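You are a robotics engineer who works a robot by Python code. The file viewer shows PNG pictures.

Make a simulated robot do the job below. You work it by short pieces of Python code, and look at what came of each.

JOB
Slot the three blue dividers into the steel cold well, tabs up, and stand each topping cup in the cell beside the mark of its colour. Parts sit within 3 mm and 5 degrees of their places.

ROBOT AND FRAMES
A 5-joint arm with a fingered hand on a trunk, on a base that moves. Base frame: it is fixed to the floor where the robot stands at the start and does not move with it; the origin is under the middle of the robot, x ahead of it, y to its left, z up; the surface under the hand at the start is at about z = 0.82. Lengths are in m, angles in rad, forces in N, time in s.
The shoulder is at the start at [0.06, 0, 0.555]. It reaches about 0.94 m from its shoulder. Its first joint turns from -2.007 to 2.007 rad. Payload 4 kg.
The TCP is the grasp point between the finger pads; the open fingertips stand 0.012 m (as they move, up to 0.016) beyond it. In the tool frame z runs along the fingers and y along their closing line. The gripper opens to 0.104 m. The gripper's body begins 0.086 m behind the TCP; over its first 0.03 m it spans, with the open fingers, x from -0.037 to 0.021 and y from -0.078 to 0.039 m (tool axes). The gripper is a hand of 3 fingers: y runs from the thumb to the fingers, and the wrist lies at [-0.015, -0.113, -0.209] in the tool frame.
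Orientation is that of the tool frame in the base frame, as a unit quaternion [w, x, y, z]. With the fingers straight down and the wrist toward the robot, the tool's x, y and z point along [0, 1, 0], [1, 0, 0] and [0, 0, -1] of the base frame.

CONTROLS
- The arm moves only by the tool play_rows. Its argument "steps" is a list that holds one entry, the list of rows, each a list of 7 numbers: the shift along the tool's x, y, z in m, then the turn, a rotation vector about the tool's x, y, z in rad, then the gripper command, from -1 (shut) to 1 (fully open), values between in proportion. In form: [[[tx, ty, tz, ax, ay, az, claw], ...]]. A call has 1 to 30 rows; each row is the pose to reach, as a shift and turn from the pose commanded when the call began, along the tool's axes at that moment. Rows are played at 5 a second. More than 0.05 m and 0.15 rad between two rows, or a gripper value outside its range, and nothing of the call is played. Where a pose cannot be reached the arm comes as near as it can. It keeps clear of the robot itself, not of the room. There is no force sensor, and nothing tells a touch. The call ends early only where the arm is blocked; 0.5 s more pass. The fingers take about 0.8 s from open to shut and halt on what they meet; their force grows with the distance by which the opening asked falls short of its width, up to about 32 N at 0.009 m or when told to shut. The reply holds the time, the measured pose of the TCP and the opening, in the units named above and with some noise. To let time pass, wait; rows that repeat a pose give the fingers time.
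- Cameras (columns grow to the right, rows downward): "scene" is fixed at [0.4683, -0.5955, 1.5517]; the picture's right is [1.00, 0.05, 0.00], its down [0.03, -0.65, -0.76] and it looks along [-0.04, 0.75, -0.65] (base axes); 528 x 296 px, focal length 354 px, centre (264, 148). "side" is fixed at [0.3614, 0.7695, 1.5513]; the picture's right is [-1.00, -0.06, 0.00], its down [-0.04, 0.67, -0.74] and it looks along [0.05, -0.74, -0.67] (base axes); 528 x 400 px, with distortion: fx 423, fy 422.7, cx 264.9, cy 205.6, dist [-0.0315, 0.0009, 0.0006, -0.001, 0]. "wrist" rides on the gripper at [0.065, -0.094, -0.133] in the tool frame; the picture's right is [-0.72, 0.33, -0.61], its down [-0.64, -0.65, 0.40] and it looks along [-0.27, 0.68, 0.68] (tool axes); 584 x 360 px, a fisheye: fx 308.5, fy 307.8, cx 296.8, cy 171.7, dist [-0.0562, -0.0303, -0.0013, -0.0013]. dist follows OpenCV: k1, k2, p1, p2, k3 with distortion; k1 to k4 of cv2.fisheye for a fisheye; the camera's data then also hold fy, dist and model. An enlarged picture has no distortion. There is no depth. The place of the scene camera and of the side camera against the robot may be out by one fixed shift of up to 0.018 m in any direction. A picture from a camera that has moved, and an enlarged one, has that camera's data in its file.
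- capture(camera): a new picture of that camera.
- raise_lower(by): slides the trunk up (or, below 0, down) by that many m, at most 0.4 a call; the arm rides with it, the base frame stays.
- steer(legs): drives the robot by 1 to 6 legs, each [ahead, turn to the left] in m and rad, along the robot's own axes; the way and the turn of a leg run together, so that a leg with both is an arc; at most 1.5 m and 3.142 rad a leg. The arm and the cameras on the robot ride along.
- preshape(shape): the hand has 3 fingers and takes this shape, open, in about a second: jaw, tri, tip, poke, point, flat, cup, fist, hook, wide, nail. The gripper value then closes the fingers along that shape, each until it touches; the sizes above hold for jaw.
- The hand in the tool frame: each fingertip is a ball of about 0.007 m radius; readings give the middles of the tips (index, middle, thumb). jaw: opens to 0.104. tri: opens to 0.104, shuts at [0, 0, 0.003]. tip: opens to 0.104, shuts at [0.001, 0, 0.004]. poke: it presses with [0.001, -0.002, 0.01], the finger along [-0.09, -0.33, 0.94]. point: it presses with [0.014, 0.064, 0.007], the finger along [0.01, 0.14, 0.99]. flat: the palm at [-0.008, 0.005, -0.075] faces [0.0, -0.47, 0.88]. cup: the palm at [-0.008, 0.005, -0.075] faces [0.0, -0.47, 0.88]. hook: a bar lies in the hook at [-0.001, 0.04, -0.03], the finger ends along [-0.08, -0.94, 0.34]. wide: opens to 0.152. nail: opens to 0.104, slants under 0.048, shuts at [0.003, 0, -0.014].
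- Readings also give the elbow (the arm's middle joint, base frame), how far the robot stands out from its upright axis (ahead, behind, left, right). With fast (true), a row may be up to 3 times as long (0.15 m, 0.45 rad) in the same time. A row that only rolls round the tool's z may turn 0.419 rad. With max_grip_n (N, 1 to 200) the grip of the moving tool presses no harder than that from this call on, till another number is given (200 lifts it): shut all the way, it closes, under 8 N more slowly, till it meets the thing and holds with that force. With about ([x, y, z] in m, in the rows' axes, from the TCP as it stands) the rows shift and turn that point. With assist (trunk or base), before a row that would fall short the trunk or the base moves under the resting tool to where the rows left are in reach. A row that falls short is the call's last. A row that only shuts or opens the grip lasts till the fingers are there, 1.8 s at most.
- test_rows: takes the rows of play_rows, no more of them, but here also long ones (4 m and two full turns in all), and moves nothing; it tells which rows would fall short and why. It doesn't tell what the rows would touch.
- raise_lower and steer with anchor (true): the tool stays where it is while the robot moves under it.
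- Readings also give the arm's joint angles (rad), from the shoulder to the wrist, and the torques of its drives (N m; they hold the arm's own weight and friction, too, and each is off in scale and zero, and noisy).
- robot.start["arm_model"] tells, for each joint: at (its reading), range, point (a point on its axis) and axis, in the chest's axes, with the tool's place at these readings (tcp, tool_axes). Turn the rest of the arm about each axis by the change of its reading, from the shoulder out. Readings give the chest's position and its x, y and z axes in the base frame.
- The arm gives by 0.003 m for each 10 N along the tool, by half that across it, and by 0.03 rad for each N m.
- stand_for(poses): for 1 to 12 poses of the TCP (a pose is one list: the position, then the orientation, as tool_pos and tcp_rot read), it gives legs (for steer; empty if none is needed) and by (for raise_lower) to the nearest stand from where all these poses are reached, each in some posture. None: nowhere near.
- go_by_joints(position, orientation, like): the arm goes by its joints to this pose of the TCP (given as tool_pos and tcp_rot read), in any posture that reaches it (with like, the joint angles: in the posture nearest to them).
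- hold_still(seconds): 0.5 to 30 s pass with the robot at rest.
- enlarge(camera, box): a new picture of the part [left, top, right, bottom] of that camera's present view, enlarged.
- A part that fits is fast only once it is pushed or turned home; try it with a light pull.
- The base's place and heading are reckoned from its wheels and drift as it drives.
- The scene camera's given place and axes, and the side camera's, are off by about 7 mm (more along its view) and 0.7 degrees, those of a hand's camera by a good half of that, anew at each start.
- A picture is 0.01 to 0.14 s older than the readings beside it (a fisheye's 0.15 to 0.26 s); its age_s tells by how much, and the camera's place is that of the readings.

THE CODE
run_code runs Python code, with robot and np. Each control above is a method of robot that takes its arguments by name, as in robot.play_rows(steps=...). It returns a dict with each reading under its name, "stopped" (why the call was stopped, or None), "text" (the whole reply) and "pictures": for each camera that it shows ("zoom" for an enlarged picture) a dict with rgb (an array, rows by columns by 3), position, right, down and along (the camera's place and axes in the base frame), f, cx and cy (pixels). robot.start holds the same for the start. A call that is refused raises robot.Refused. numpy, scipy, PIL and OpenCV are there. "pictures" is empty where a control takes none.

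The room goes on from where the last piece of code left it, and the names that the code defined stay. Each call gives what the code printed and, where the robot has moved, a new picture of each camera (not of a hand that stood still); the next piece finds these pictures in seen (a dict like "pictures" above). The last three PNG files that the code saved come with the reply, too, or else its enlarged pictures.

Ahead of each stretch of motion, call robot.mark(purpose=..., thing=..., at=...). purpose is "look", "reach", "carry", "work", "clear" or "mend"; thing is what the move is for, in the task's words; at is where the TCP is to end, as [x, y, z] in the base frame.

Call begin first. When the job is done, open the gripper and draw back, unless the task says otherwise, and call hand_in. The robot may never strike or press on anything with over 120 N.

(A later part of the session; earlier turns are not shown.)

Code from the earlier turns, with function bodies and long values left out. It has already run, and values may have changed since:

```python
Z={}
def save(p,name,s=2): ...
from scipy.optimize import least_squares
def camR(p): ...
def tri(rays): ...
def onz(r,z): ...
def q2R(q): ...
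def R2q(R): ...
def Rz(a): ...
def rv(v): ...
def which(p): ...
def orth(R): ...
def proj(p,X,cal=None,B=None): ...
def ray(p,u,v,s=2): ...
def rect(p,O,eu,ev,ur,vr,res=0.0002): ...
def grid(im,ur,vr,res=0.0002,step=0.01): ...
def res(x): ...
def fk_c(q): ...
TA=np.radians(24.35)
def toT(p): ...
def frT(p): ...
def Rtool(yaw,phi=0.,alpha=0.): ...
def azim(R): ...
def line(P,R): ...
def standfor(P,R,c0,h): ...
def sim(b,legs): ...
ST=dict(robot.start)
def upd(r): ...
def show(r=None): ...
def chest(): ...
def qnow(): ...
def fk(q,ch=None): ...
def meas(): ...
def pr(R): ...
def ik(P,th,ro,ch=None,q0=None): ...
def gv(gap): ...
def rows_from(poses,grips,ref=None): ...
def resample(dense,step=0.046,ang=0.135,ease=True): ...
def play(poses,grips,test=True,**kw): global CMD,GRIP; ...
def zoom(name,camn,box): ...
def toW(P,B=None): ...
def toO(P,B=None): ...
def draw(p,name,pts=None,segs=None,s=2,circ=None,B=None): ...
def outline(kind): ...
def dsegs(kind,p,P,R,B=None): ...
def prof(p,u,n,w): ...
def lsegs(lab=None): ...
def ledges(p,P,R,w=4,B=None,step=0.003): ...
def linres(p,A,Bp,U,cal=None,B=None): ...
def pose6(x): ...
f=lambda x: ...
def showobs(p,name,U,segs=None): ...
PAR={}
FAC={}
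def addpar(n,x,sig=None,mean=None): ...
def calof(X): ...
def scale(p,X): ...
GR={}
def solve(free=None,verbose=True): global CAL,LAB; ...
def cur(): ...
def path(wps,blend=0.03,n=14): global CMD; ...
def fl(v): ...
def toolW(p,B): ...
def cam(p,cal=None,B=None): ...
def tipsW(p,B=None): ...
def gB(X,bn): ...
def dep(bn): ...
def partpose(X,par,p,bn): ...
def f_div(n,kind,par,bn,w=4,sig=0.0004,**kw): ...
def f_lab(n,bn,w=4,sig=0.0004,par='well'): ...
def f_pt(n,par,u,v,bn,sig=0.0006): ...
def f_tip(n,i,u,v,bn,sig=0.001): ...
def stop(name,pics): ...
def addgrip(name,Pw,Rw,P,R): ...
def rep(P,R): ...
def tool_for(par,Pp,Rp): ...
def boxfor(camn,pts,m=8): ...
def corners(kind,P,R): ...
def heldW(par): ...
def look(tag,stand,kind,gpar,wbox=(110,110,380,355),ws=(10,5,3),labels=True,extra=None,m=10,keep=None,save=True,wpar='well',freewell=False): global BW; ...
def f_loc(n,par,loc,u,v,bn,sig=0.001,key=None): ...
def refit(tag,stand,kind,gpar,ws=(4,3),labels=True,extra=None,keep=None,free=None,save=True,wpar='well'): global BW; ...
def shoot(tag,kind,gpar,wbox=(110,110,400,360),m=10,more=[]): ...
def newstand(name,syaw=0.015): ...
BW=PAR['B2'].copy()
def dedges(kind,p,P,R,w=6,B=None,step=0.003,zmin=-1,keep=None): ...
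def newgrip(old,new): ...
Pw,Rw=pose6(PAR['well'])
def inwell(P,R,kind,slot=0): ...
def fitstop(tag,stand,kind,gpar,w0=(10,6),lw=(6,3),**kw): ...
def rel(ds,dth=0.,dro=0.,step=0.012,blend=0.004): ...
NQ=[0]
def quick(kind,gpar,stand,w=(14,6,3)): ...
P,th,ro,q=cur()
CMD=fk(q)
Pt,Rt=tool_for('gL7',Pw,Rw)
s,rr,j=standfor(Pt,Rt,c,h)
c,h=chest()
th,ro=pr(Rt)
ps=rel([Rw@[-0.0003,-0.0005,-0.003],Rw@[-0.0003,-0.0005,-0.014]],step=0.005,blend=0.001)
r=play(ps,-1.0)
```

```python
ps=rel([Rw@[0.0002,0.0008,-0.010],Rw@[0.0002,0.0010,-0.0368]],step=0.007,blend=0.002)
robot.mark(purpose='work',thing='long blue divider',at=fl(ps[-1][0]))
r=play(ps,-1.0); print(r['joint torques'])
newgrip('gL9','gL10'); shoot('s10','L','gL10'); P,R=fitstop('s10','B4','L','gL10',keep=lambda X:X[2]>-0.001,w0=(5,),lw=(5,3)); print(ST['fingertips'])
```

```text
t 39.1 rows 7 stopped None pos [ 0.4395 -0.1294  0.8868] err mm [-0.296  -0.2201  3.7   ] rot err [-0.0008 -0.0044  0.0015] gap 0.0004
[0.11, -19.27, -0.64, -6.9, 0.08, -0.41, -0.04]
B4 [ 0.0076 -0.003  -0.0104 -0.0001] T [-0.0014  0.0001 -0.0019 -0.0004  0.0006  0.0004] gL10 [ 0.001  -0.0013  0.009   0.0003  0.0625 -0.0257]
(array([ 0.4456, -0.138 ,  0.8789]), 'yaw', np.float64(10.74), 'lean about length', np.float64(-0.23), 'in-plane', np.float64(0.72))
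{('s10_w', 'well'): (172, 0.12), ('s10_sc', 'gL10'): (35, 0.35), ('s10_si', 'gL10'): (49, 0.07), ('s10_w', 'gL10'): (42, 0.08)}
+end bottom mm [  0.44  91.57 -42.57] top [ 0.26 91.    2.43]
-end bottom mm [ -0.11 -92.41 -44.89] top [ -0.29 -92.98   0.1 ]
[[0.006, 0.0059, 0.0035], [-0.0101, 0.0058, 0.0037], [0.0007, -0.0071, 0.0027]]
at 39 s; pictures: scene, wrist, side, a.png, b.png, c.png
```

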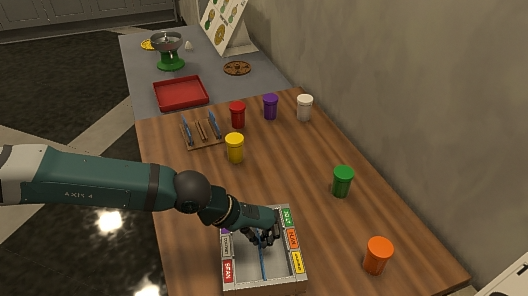

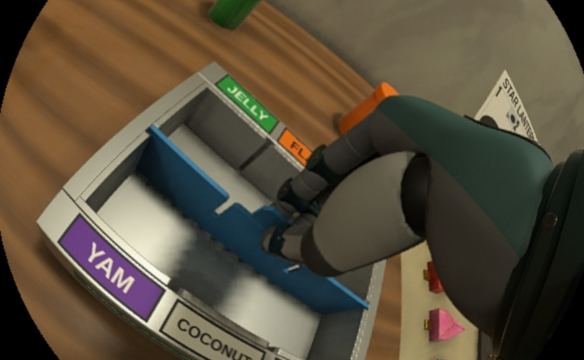

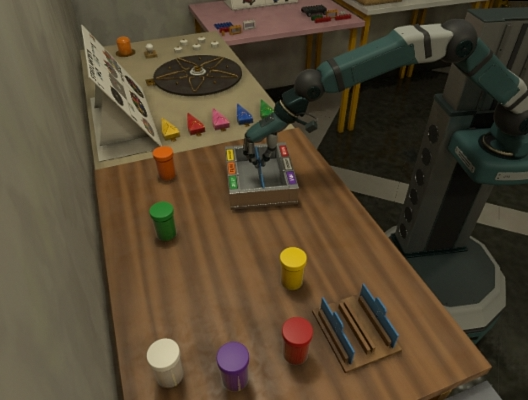

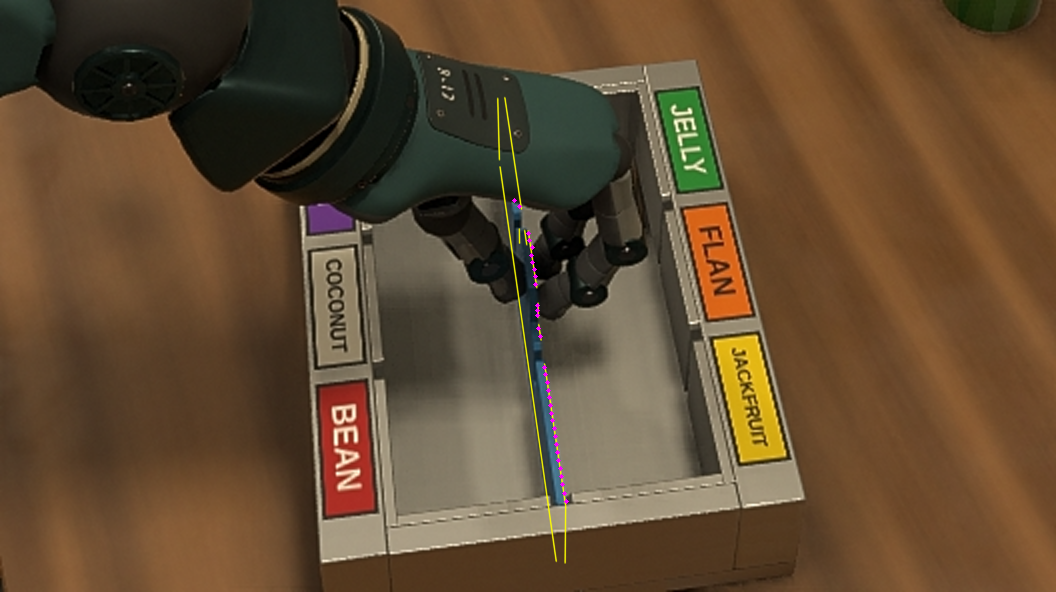

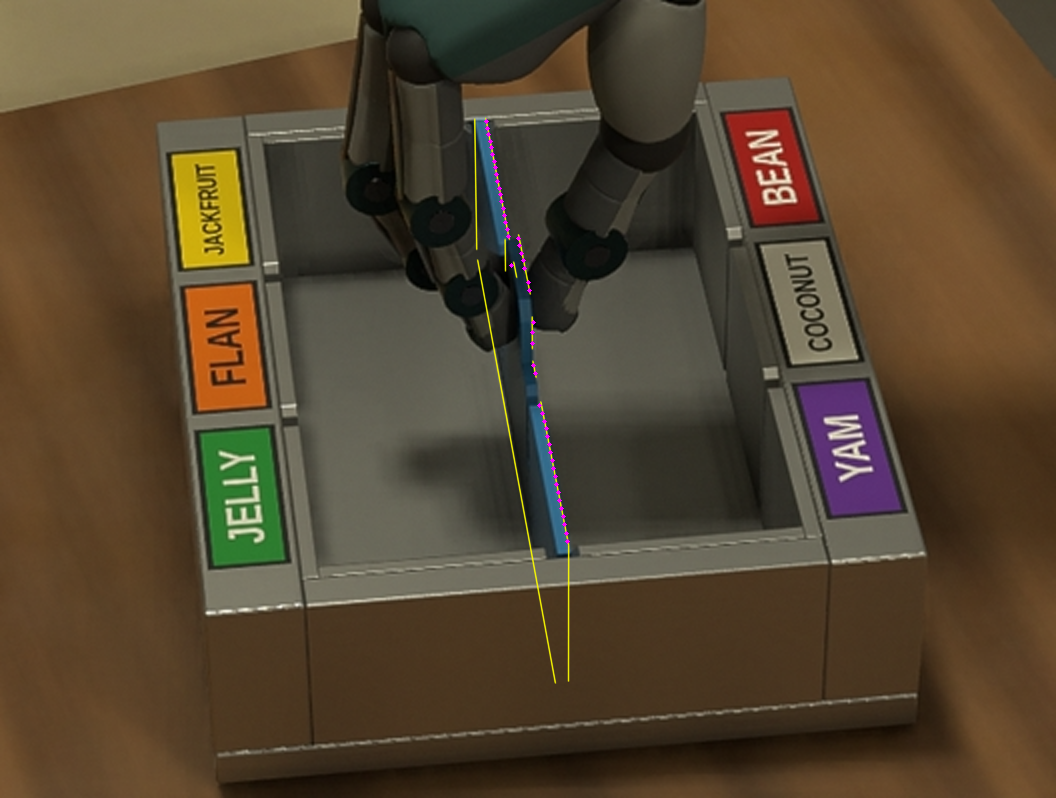

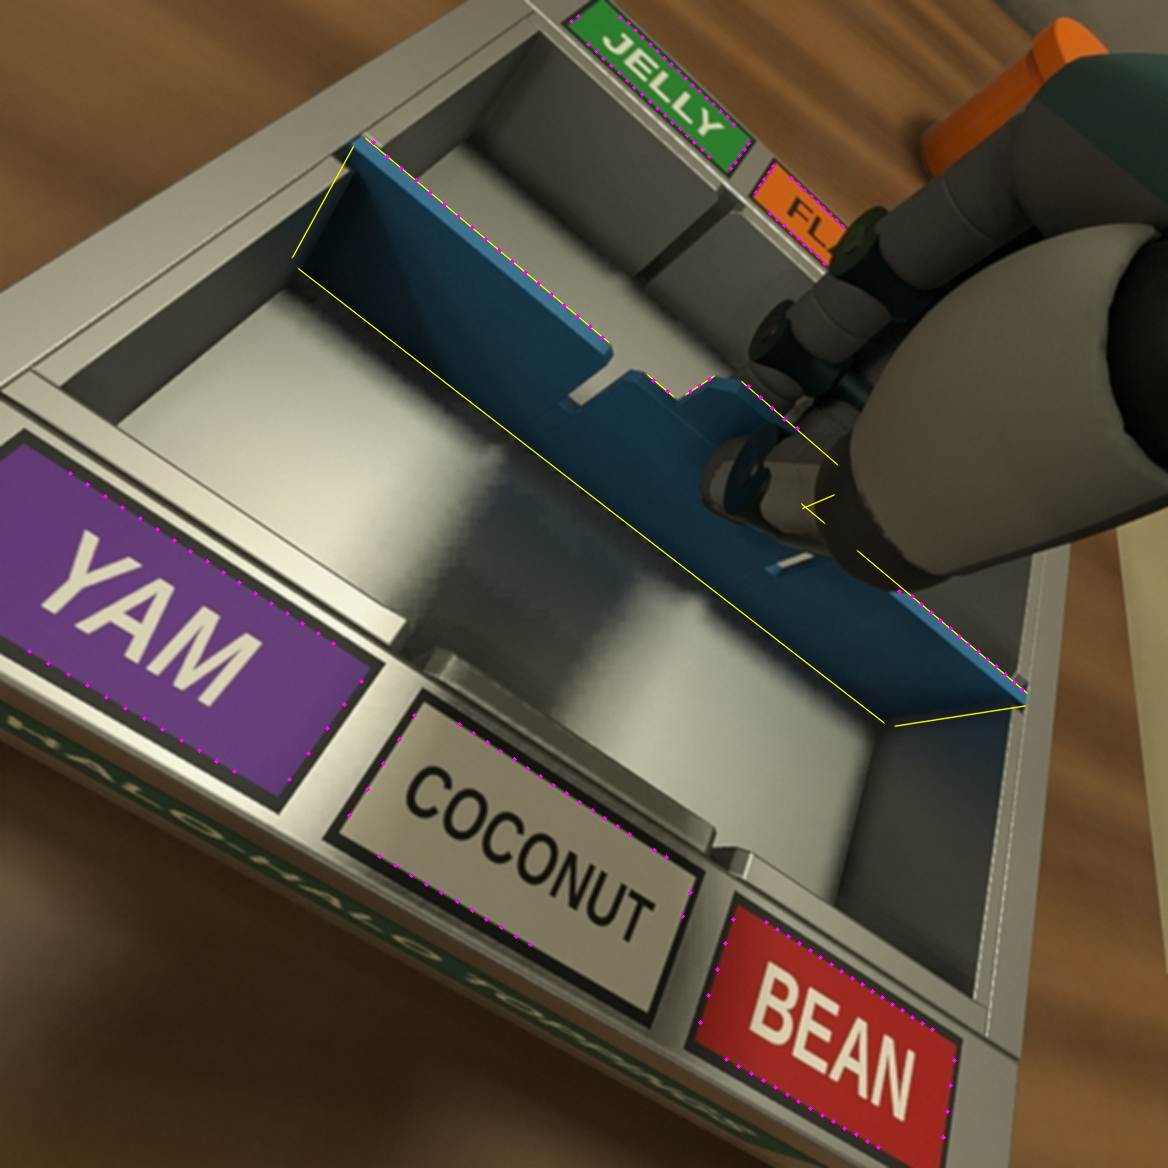

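```python
def baseW():
    c,h=chest(); return np.r_[toW(c)[:2],h+BW[2]]
def chest_after(legs):
    c,h=chest(); b=sim([c[0],c[1],h],legs); return np.array([b[0],b[1],c[2]]),b[2]
def shortgrip(k,phi):
    P,R=pose6(PAR['r'+k]); return toO(P+R@np.array([0,0.023,-0.004])),Rz(-BW[2])@Rtool(PAR['r'+k][3],phi)
PHI=np.radians(28)
Pg,Rg=shortgrip('A',PHI); turn=TA+np.radians(74)-baseW()[2]
def f(x):
    c,h=chest_after([[x[0],turn]]); return [standfor(Pg,Rg,c,h)[0]]
s=least_squares(f,[0.6]).x[0]; legs=[[float(s),float(turn)]]; ch=chest_after(legs); print(legs,toT(toW(ch[0])),standfor(Pg,Rg,*ch),toT(baseW()))
thS,roS=pr(Rg); qh=ik(Pg+[0,0,0.085],thS,roS,ch=ch); Ph=fk(qh)[0]; print(qh,toT(toW(Ph)),Ph)
P,th,ro,q=cur(); CMD=fk(q)
robot.mark(purpose='clear',thing='long blue divider',at=fl(P+[0,0,0.06]))
r=play([(CMD[0]+[0,0,-0.0],CMD[1])],[gv(0.022)],test=False)
ps=resample(path([(P+[0,0,0.075],th,ro),(Ph,thS,roS)],blend=0.04),step=0.035)
r=play(ps,gv(0.022))
zoom('l_sc','scene',[205,190,325,296]); zoom('l_si','side',[218,141,308,209])
addpar('wL',np.r_[PAR['well'][:4],0,0],[.01,.01,.01,.1,.1,.1])
for w in (5,3):
    for n in('l_sc','l_si'): U=f_div(n,'L','wL','B0',w=w,keep=lambda X:X[2]>-0.001)
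    solve(['wL'],verbose=False)
P,R=pose6(PAR['wL']); inwell(P,R,'L')
for n,fn in zip(['l_sc','l_si'],'ab'): showobs(Z[n],fn+'.png',[],[(P+R@a,P+R@b) for a,b,_ in dsegs('L',Z[n],P,R)[:8]]+[(Pw+Rw@a,Pw+Rw@b) for a,b,_ in lsegs()])
```

```text
[[0.7277958088437935, -0.06296449652953062]] [-0.2057  0.4635] (np.float64(-8.324603542280985e-10), np.float64(0.42799865437557294), np.float64(-105.91238372078611)) [-0.3841 -0.2419]
[ 1.8485  0.1821  1.8836  0.2878 -0.7239] [ 0.1241 -0.4638] [ 0.3005 -0.3652  0.9548]
t 40.1 rows 1 stopped None pos [ 0.4403 -0.1304  0.8843] err mm [ 0.8 -1.  -2.5] rot err [0.001  0.0043 0.003 ] gap 0.0216
t 42.9 rows 11 stopped None pos [ 0.3013 -0.3637  0.9553] err mm [0.7759 1.4887 0.4566] rot err [ 0.0004 -0.0049  0.002 ] gap 0.0228
+end bottom mm [ -0.33  91.41 -45.23] top [-0.41 91.6  -0.23]
-end bottom mm [ -0.37 -92.59 -44.43] top [ -0.45 -92.4    0.57]
at 43 s; pictures: scene, wrist, side, a.png, b.png
```

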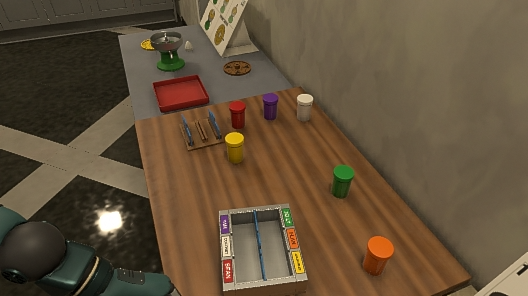

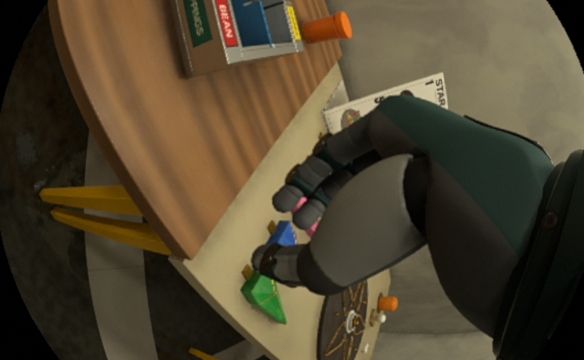

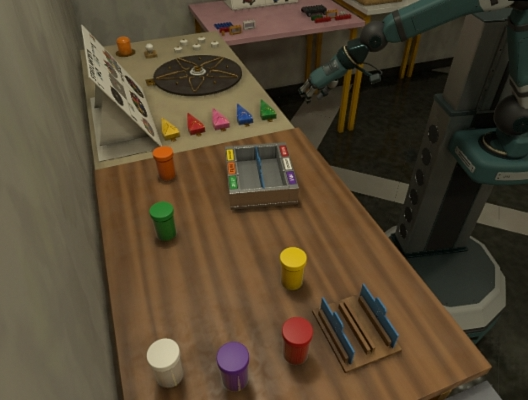

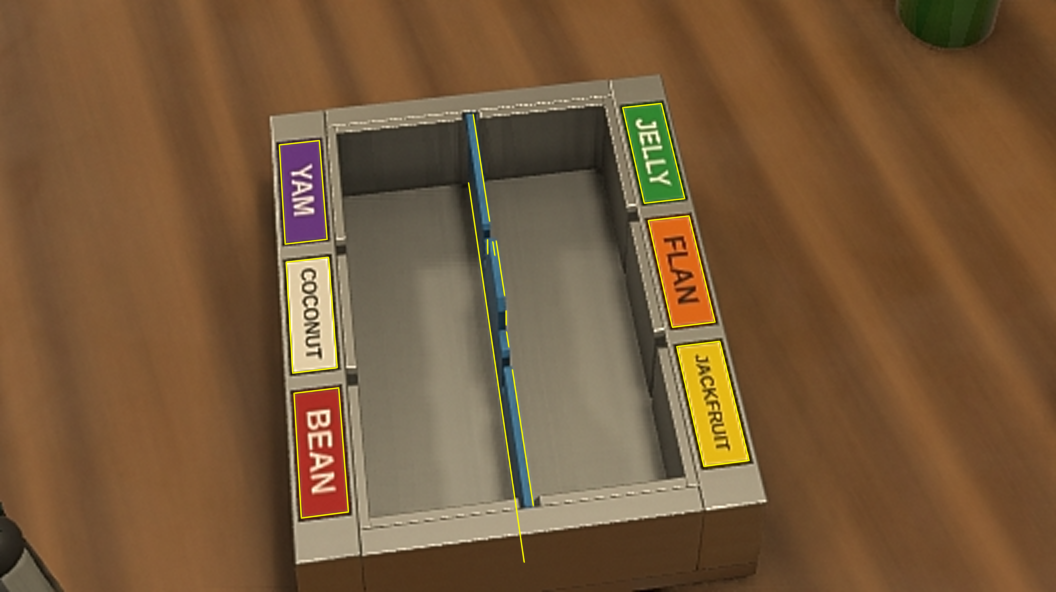

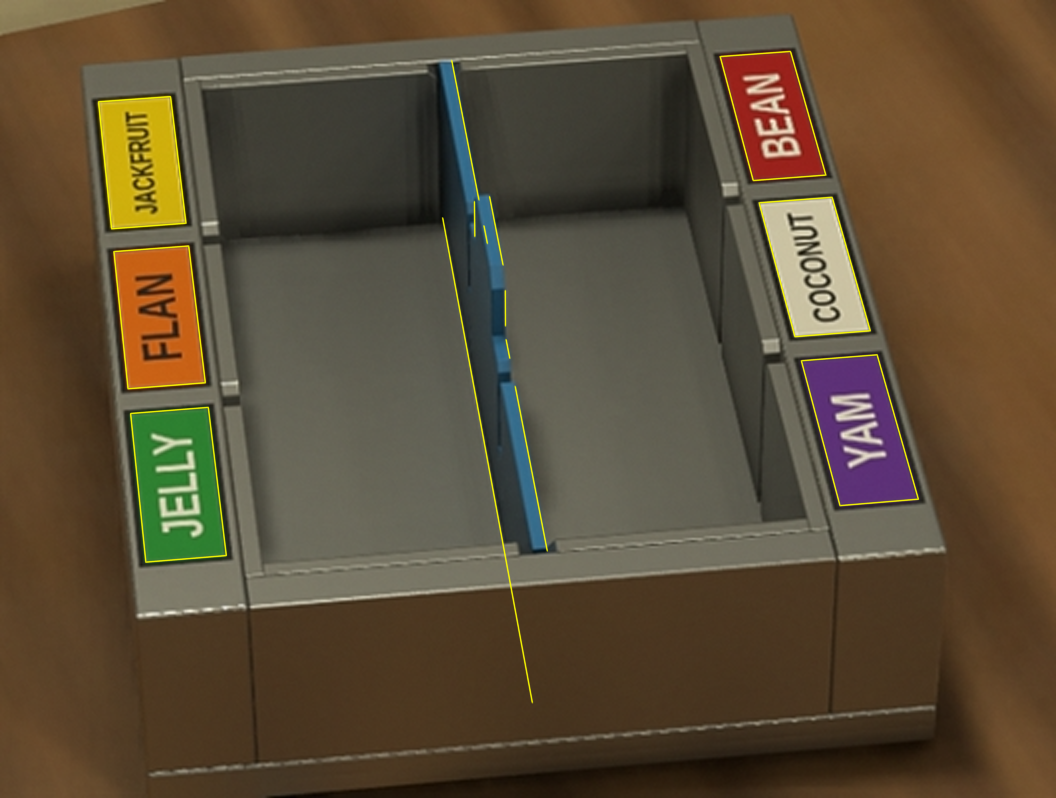

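```python
s=least_squares(f,[0.6]).x[0]; legs=[[float(s),float(turn)]]; print(legs)
robot.mark(purpose='reach',thing='first short blue divider',at=fl(Pg))
r=upd(robot.steer(legs=legs)); show(r); print(standfor(Pg,Rg,*chest()))
def racklook(tag,ks,stand):
    global BW
    P=toW(meas()[0]); ns=[tag+'_sc',tag+'_si',tag+'_w']; cs=[P+[0,0,0.03]]+[c for k in ks for c in corners('S',*pose6(PAR['r'+k]))]
    zoom(ns[0],'scene',boxfor('scene',cs,6)); zoom(ns[1],'side',boxfor('side',cs,6)); zoom(ns[2],'wrist',(110,60,400,340)); stop('T'+tag,ns)
def rackshow(tag,ks,stand):
    for n,fn in zip([tag+'_sc',tag+'_si',tag+'_w'],'abc'):
        p=Z[n]; p['B']=gB(PAR,(stand,'T'+tag)); sg=[]
        for k in ks:
            P,R=pose6(PAR['r'+k]); sg+=[(P+R@a,P+R@b) for a,b,_ in dsegs('S',p,P,R)]
        draw(p,fn+'.png',segs=sg,circ=[(t,0.007) for t in tipsW(p)])
newstand('B5'); racklook('a1','AB','B5'); rackshow('a1','AB','B5')
```

```text
[[0.7277703488568775, -0.06296449652953062]]
stopped None; t 46.9; tool_pos [0.1569, 0.3308, 0.9557]; tcp_rot [0.205, 0.525, 0.816, -0.13]; finger_gap 0.0228; joint angles [1.847, 0.178, 0.0, 1.885, 0.0, 0.288, -0.723]; robot x, y, heading [-0.3992, 0.3588, 1.723]; chest position [-0.3965, 0.3557, 0.9542]; stands out [0.286, 0.286, 0.326, 0.6]; 
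(np.float64(-0.019050464058738774), np.float64(0.4315696422454776), np.float64(-105.43992028004456))
at 47 s; pictures: scene, wrist, side, a.png, b.png, c.png
```

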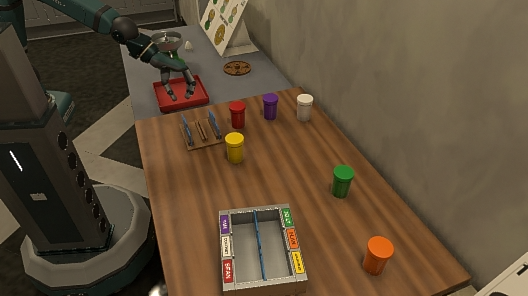

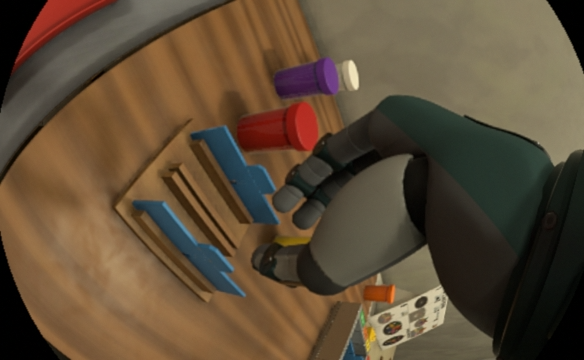

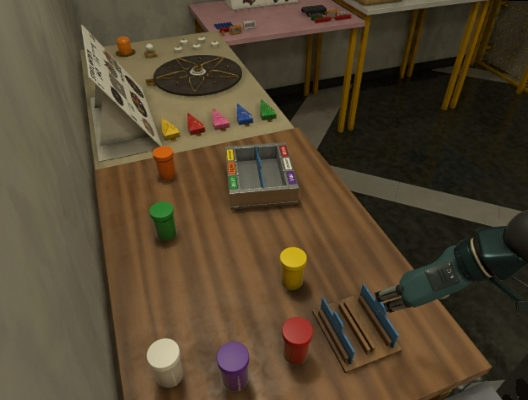

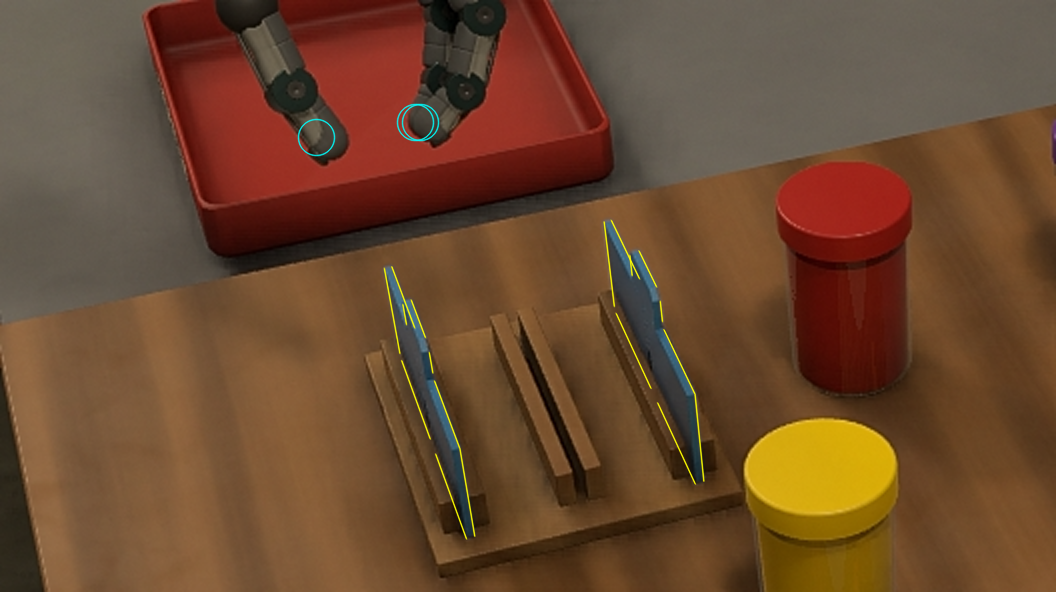

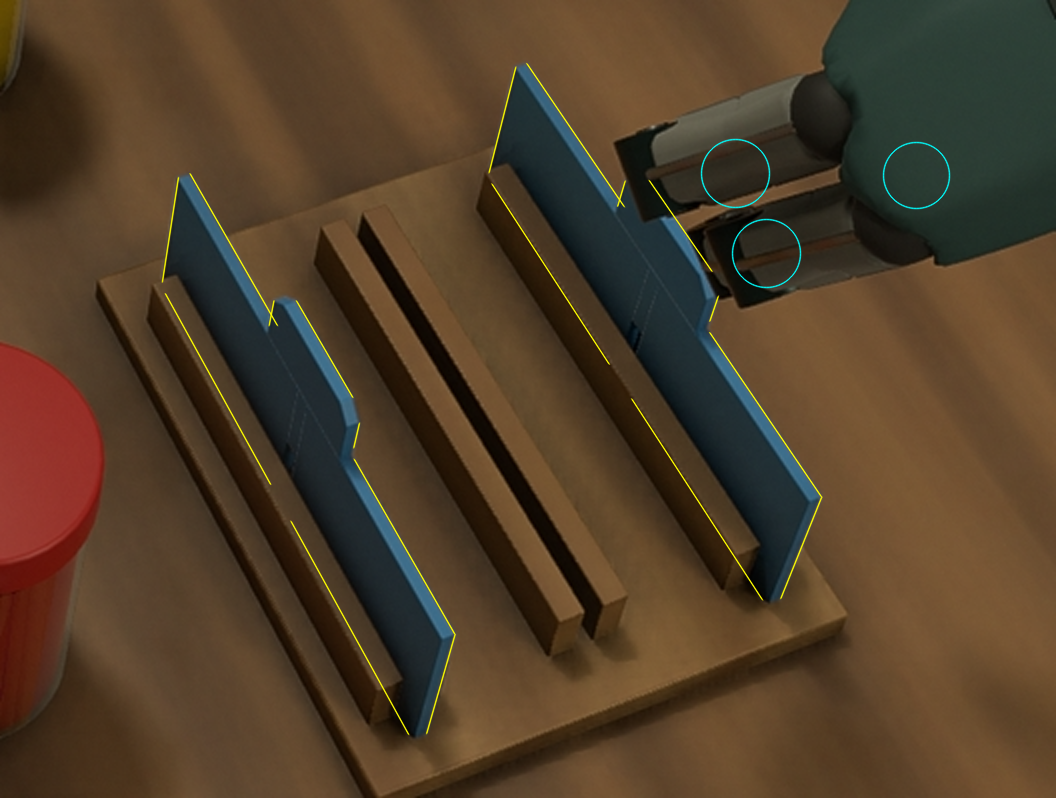

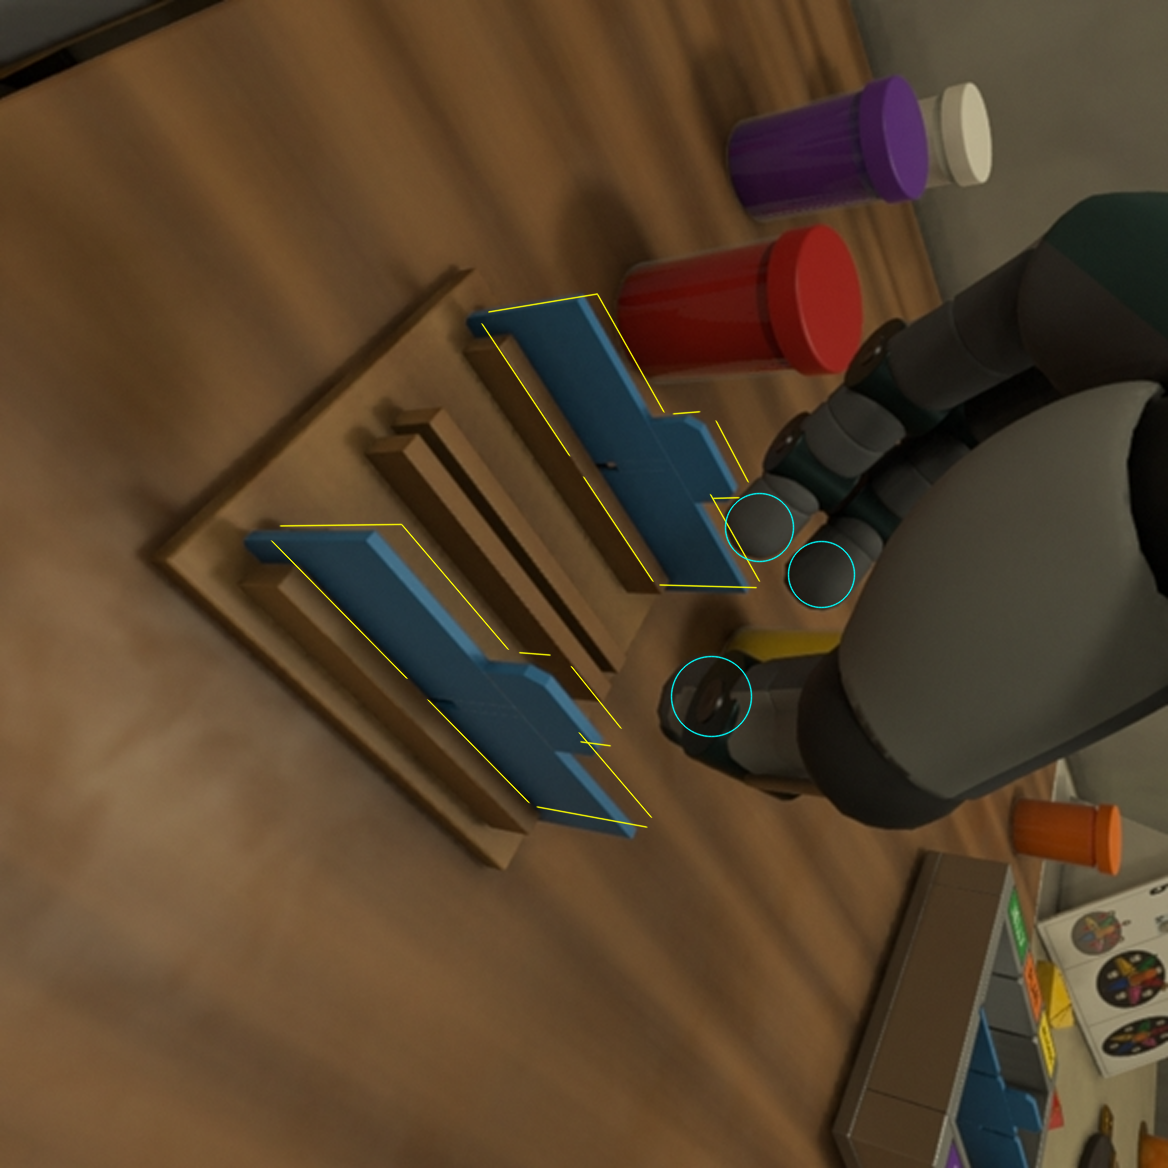

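```python
bn=('B5','Ta1')
for par,loc,u,v in [('rA',[0,0.062,0],373,535),('rA',[0,-0.062,0],633,833),('rB',[0,0.062,0],582,298),('rB',[0,-0.062,0],746,589)]: f_loc('a1_w',par,loc,u,v,bn,key=par+str(loc))
f_pt('a1_w','orange',1113,839,bn,0.002)
solve(['B5'],verbose=False)
for w in (4,3):
    for k in 'AB': f_div('a1_w',k,'r'+k,bn,w=w,zmin=-0.028)
    solve(['B5','Ta1'],verbose=w==3)
BW=PAR['B5'].copy(); rackshow('a1','AB','B5')
def fitphi(k):
    f=lambda x:[standfor(*shortgrip(k,x[0]),*chest())[0]]
    return least_squares(f,[PHI]).x[0]
phi=fitphi('A'); Pg,Rg=shortgrip('A',phi); print(np.degrees(phi),Pg,meas()[0],ik(Pg,*pr(Rg)))
```

```text
B5 [ 0.015  -0.0045 -0.0072  0.    ] +- [0.8752 0.6429 2.136  0.3682]
Ta1 [-0.      0.     -0.      0.0014 -0.002  -0.0008] +- [0.474  0.5    0.4012 1.4808 1.2883 1.853 ]
{('a1_w', 'rA[0, 0.062, 0]'): (2, 0.26), ('a1_w', 'rA[0, -0.062, 0]'): (2, 0.26), ('a1_w', 'rB[0, 0.062, 0]'): (2, 0.44), ('a1_w', 'rB[0, -0.062, 0]'): (2, 0.57), ('a1_w', 'orange'): (2, 0.44), ('a1_w', 'rA'): (57, 0.18), ('a1_w', 'rB'): (59, 0.19)}
29.828526127074348 [0.1582 0.3157 0.8696] [0.1569 0.3308 0.9557] [ 1.8697  0.3053  1.9932  0.0377 -0.7615]
at 47 s; pictures: a.png, b.png, c.png
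```

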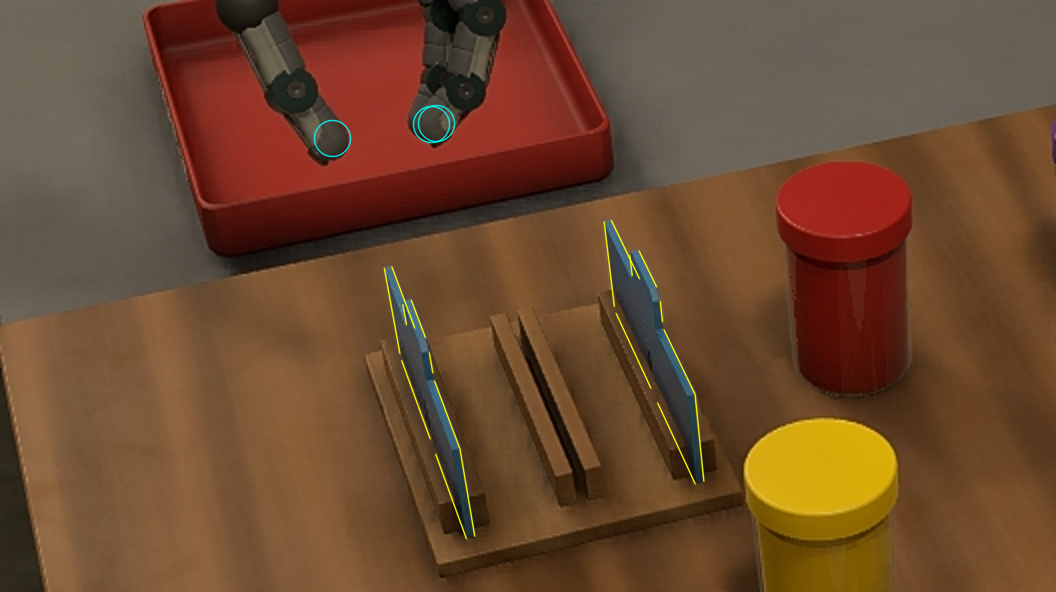

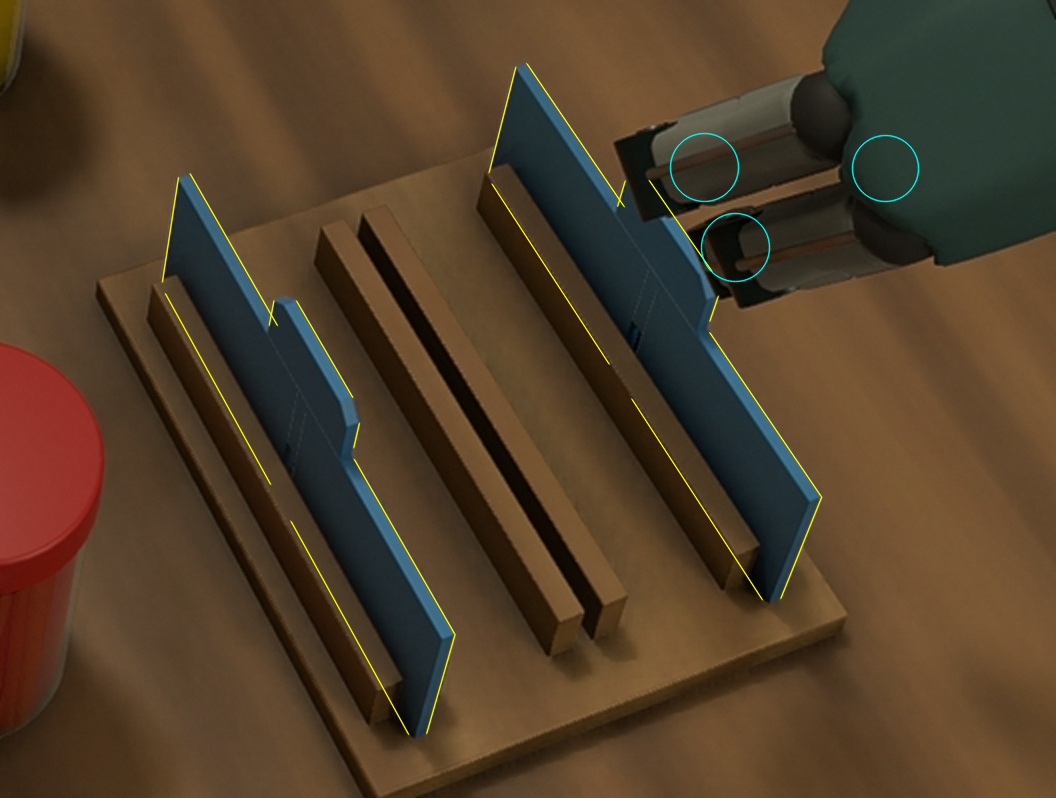

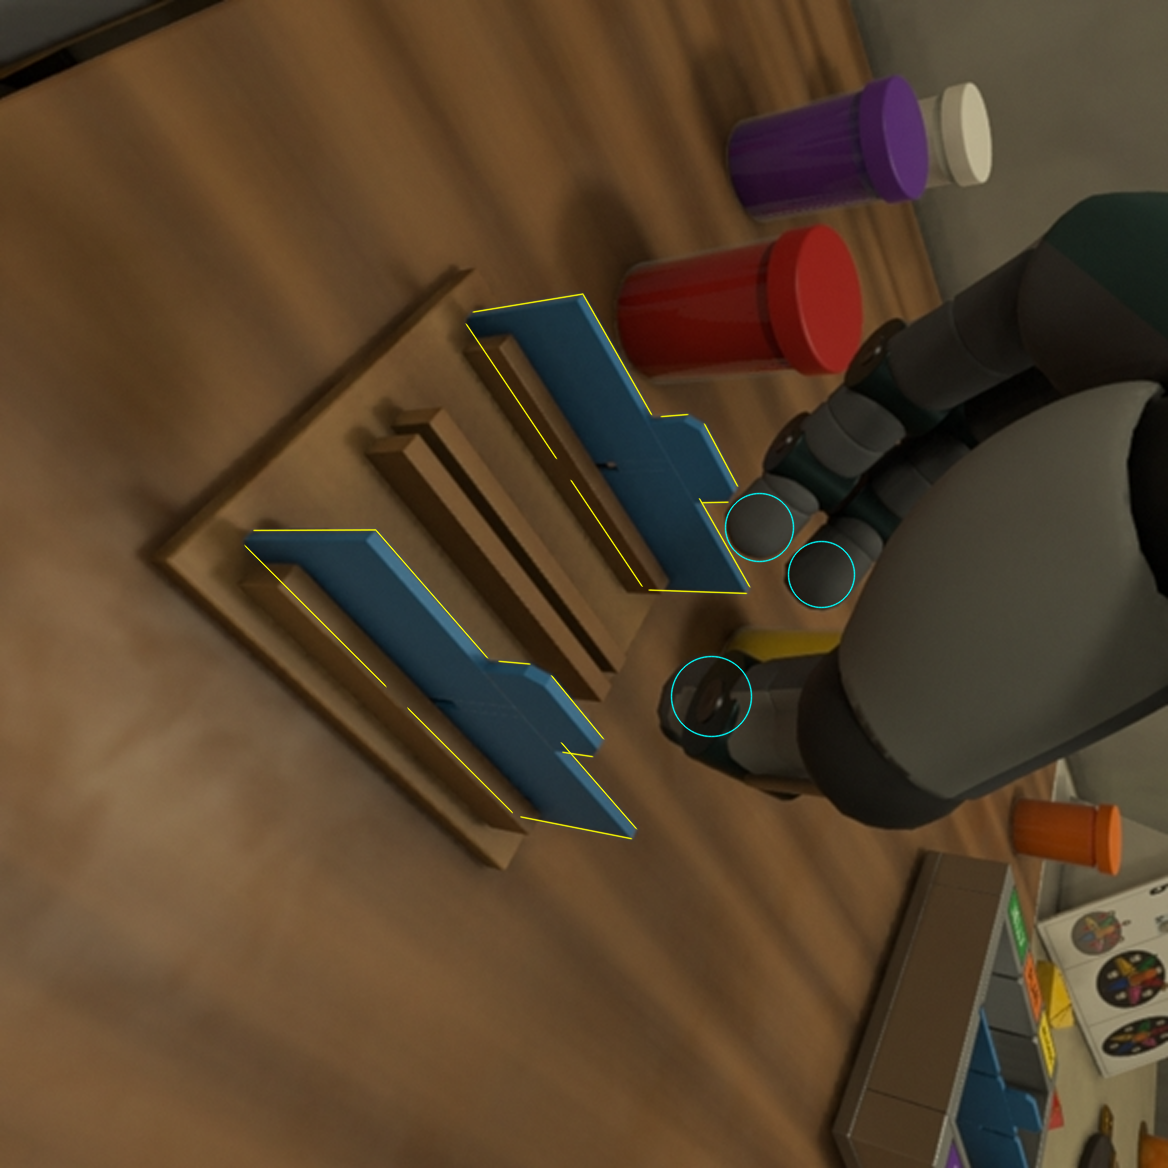

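```python
Pg=Pg+Rg[:,1]*0.0008; thS,roS=pr(Rg)
robot.mark(purpose='reach',thing='first short blue divider',at=fl(Pg))
ps=resample(path([(Pg+[0,0,0.04],thS,roS),(Pg,thS,roS)],blend=0.018),step=0.02)
r=play(ps,[gv(x) for x in np.linspace(0.022,0.017,len(ps))])
print('tool y azimuth',np.degrees(np.arctan2(meas()[1][1,1],meas()[1][0,1])+BW[2]),'off',meas()[1].T@(meas()[0]-Pg)*1000)
racklook('a2','A','B5'); f_div('a2_w','A','rA',('B5','Ta2'),w=8,zmin=-0.028); f_div('a2_w','B','rB',('B5','Ta2'),w=8,zmin=-0.028); solve(['Ta2'],verbose=False); rackshow('a2','AB','B5')
P,R=toolW(Z['a2_w'],gB(PAR,('B5','Ta2'))); Pa,Ra=pose6(PAR['rA']); print('TCP in divider frame',Ra.T@(P-Pa)*1000)
```

```text
t 48.5 rows 6 stopped None pos [0.1584 0.3181 0.8696] err mm [-0.4886  2.0488 -0.0487] rot err [ 0.0065  0.0016 -0.0056] gap 0.0172
tool y azimuth 24.09640123847863 off [ 1.8239  0.4053 -0.9735]
TCP in divider frame [-0.1755 22.6624 -2.5755]
at 49 s; pictures: scene, wrist, side, a.png, b.png, c.png
```

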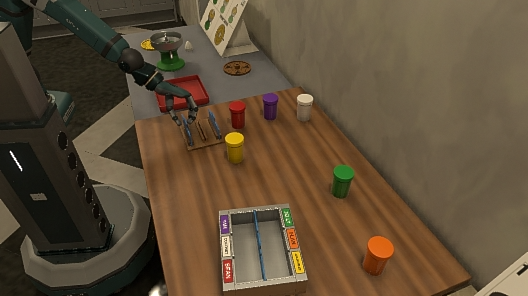

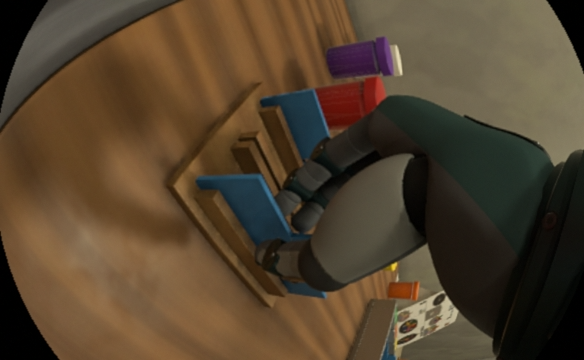

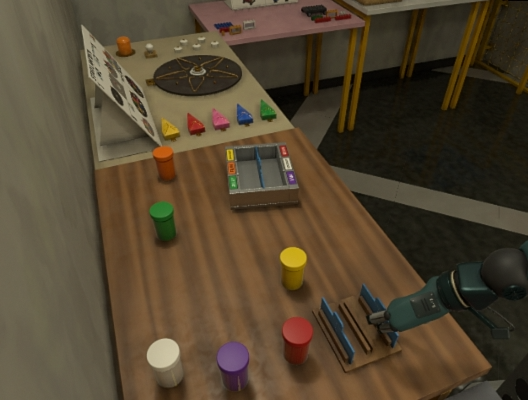

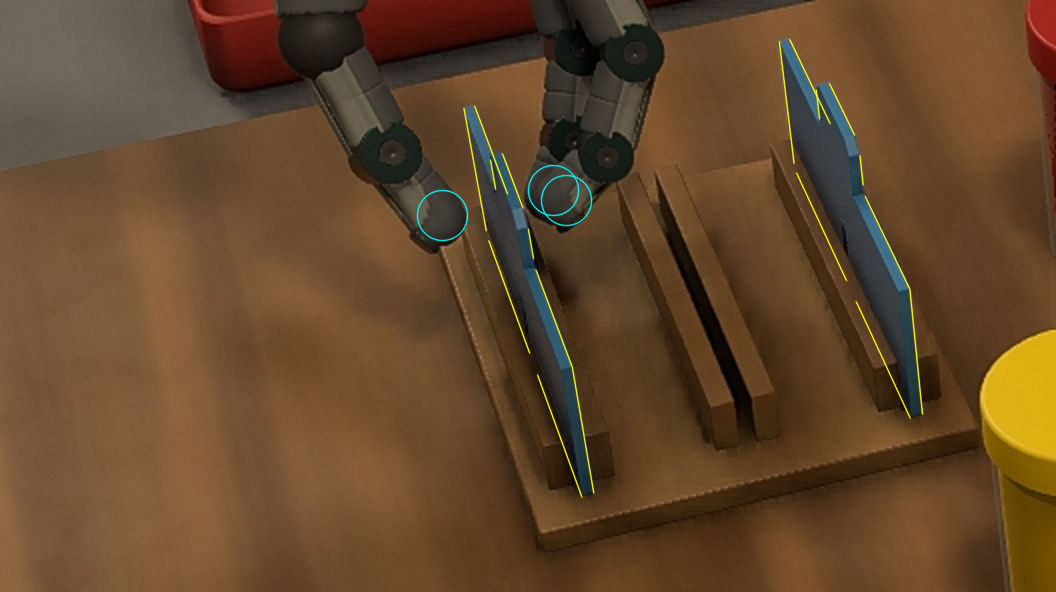

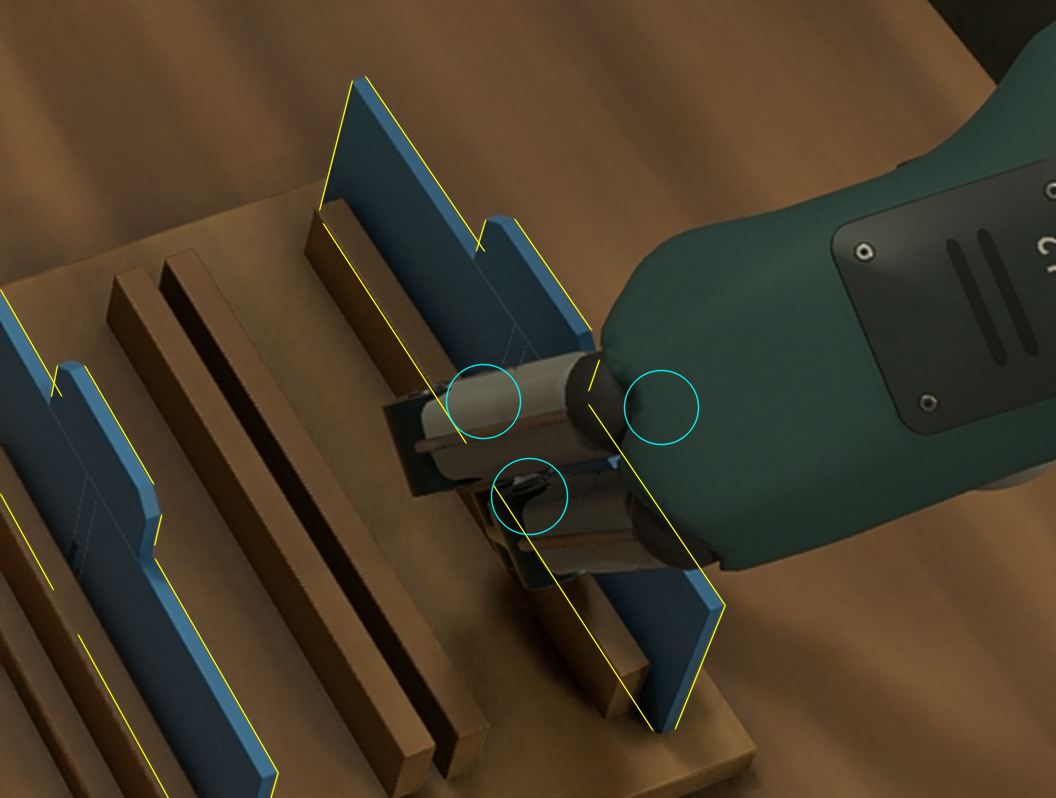

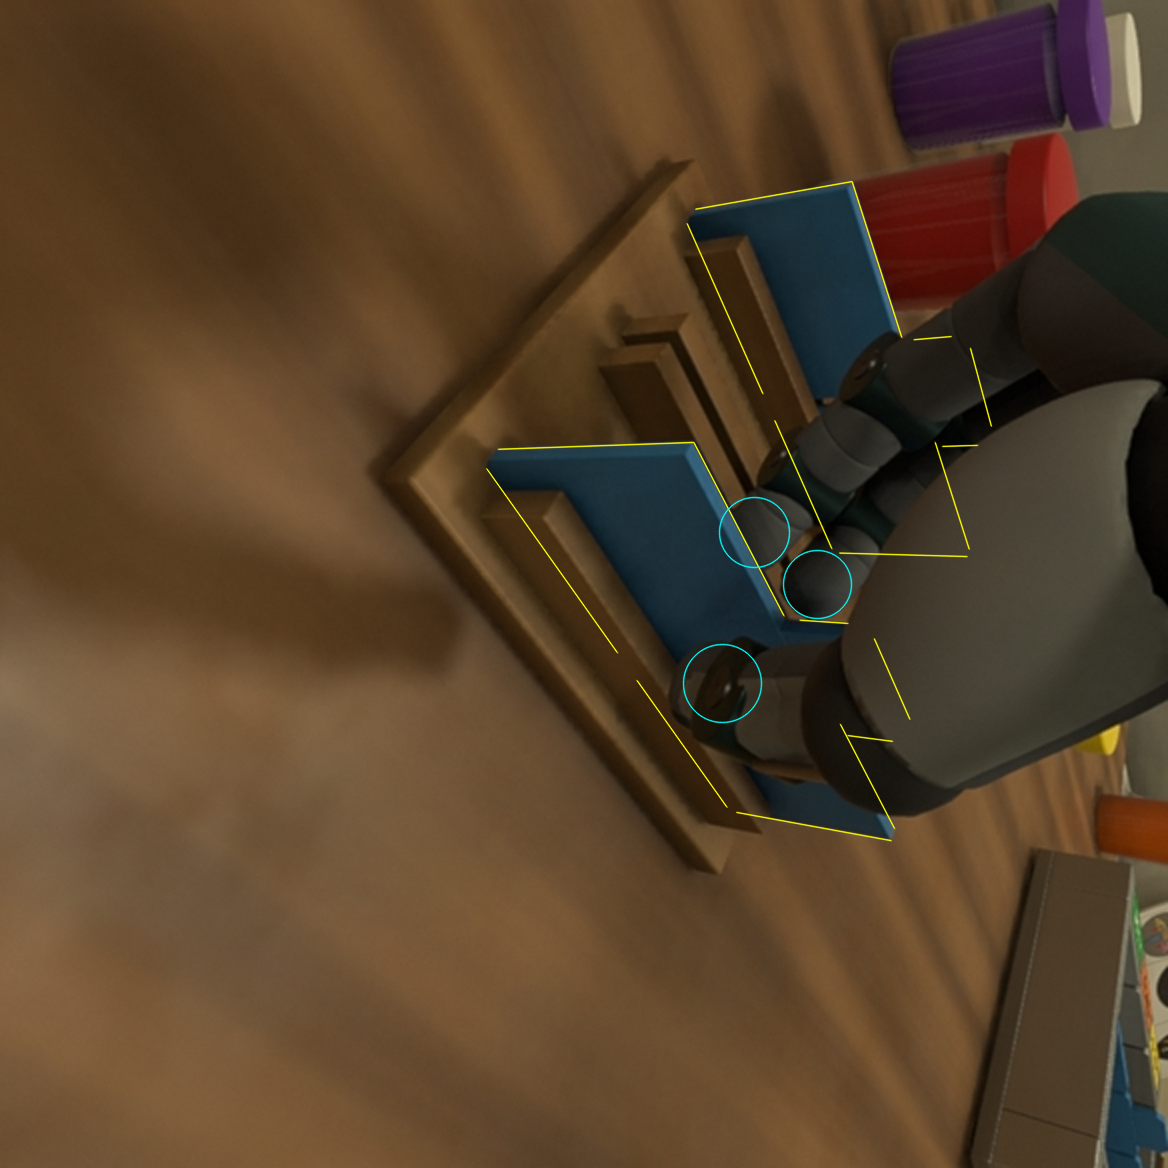

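```python
Pg0,Rg0=toolW(Z['a2_w'],gB(PAR,('B5','Ta2')))
r=play([CMD],[-1.0],test=False,max_grip_n=7); print(ST['fingertips'])
robot.mark(purpose='carry',thing='first short blue divider',at=fl(toO(Pw+Rw@[-0.023,-0.03,-0.003])))
r=play(rel([[0,0,0.095]],step=0.022),-1.0); print(ST['fingertips'])
GR['gA']=Rg0.T@Ra; addpar('gA',np.r_[Rg0.T@(Pa-Pg0),0,0,0],[.01]*3+[.2]*3)
shoot('a3','S','gA'); bn=('B5','Ta3')
f_div('a3_w','B','rB',bn,w=5,zmin=-0.028); solve(['Ta3'],verbose=False)
for w in (14,8):
    for n in('_sc','_si','_w'): f_div('a3'+n,'S','gA',bn,w=w)
    solve(['gA'],verbose=False)
P,R=refit('a3','B5','S','gA',labels=False); print(np.degrees(PAR['gA'][3:]))
```

```text
t 49.7 rows 1 stopped None pos [0.1589 0.3183 0.8699] err mm [0.0114 2.2488 0.2513] rot err [ 0.0065  0.0016 -0.0056] gap 0.0009
[[0.0068, 0.0055, 0.0039], [-0.0113, 0.0045, 0.003], [-0.0001, -0.0092, 0.0029]]
t 51.3 rows 6 stopped None pos [0.1585 0.3173 0.965 ] err mm [-0.4 -1.   0.1] rot err [ 0.0001 -0.0001 -0.0024] gap 0.0
[[0.0056, 0.0038, 0.0036], [-0.0103, 0.0059, 0.003], [-0.0001, -0.0092, 0.0029]]
B5 [ 0.015  -0.0046 -0.0069  0.0001] T [-0.0005 -0.0007  0.001  -0.0001  0.0005  0.0006] gA [-0.0221 -0.0028  0.0074  0.014   0.029   0.0046]
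(array([0.1822, 0.2882, 0.9698]), 'yaw', np.float64(24.64), 'lean about length', np.float64(1.6), 'in-plane', np.float64(0.91))
{('a3_w', 'rB'): (13, 0.8), ('a3_sc', 'gA'): (90, 0.24), ('a3_si', 'gA'): (86, 0.17), ('a3_w', 'gA'): (82, 0.2)}
[0.8012 1.6616 0.2663]
at 51 s; pictures: scene, wrist, side, a.png, b.png, c.png
```

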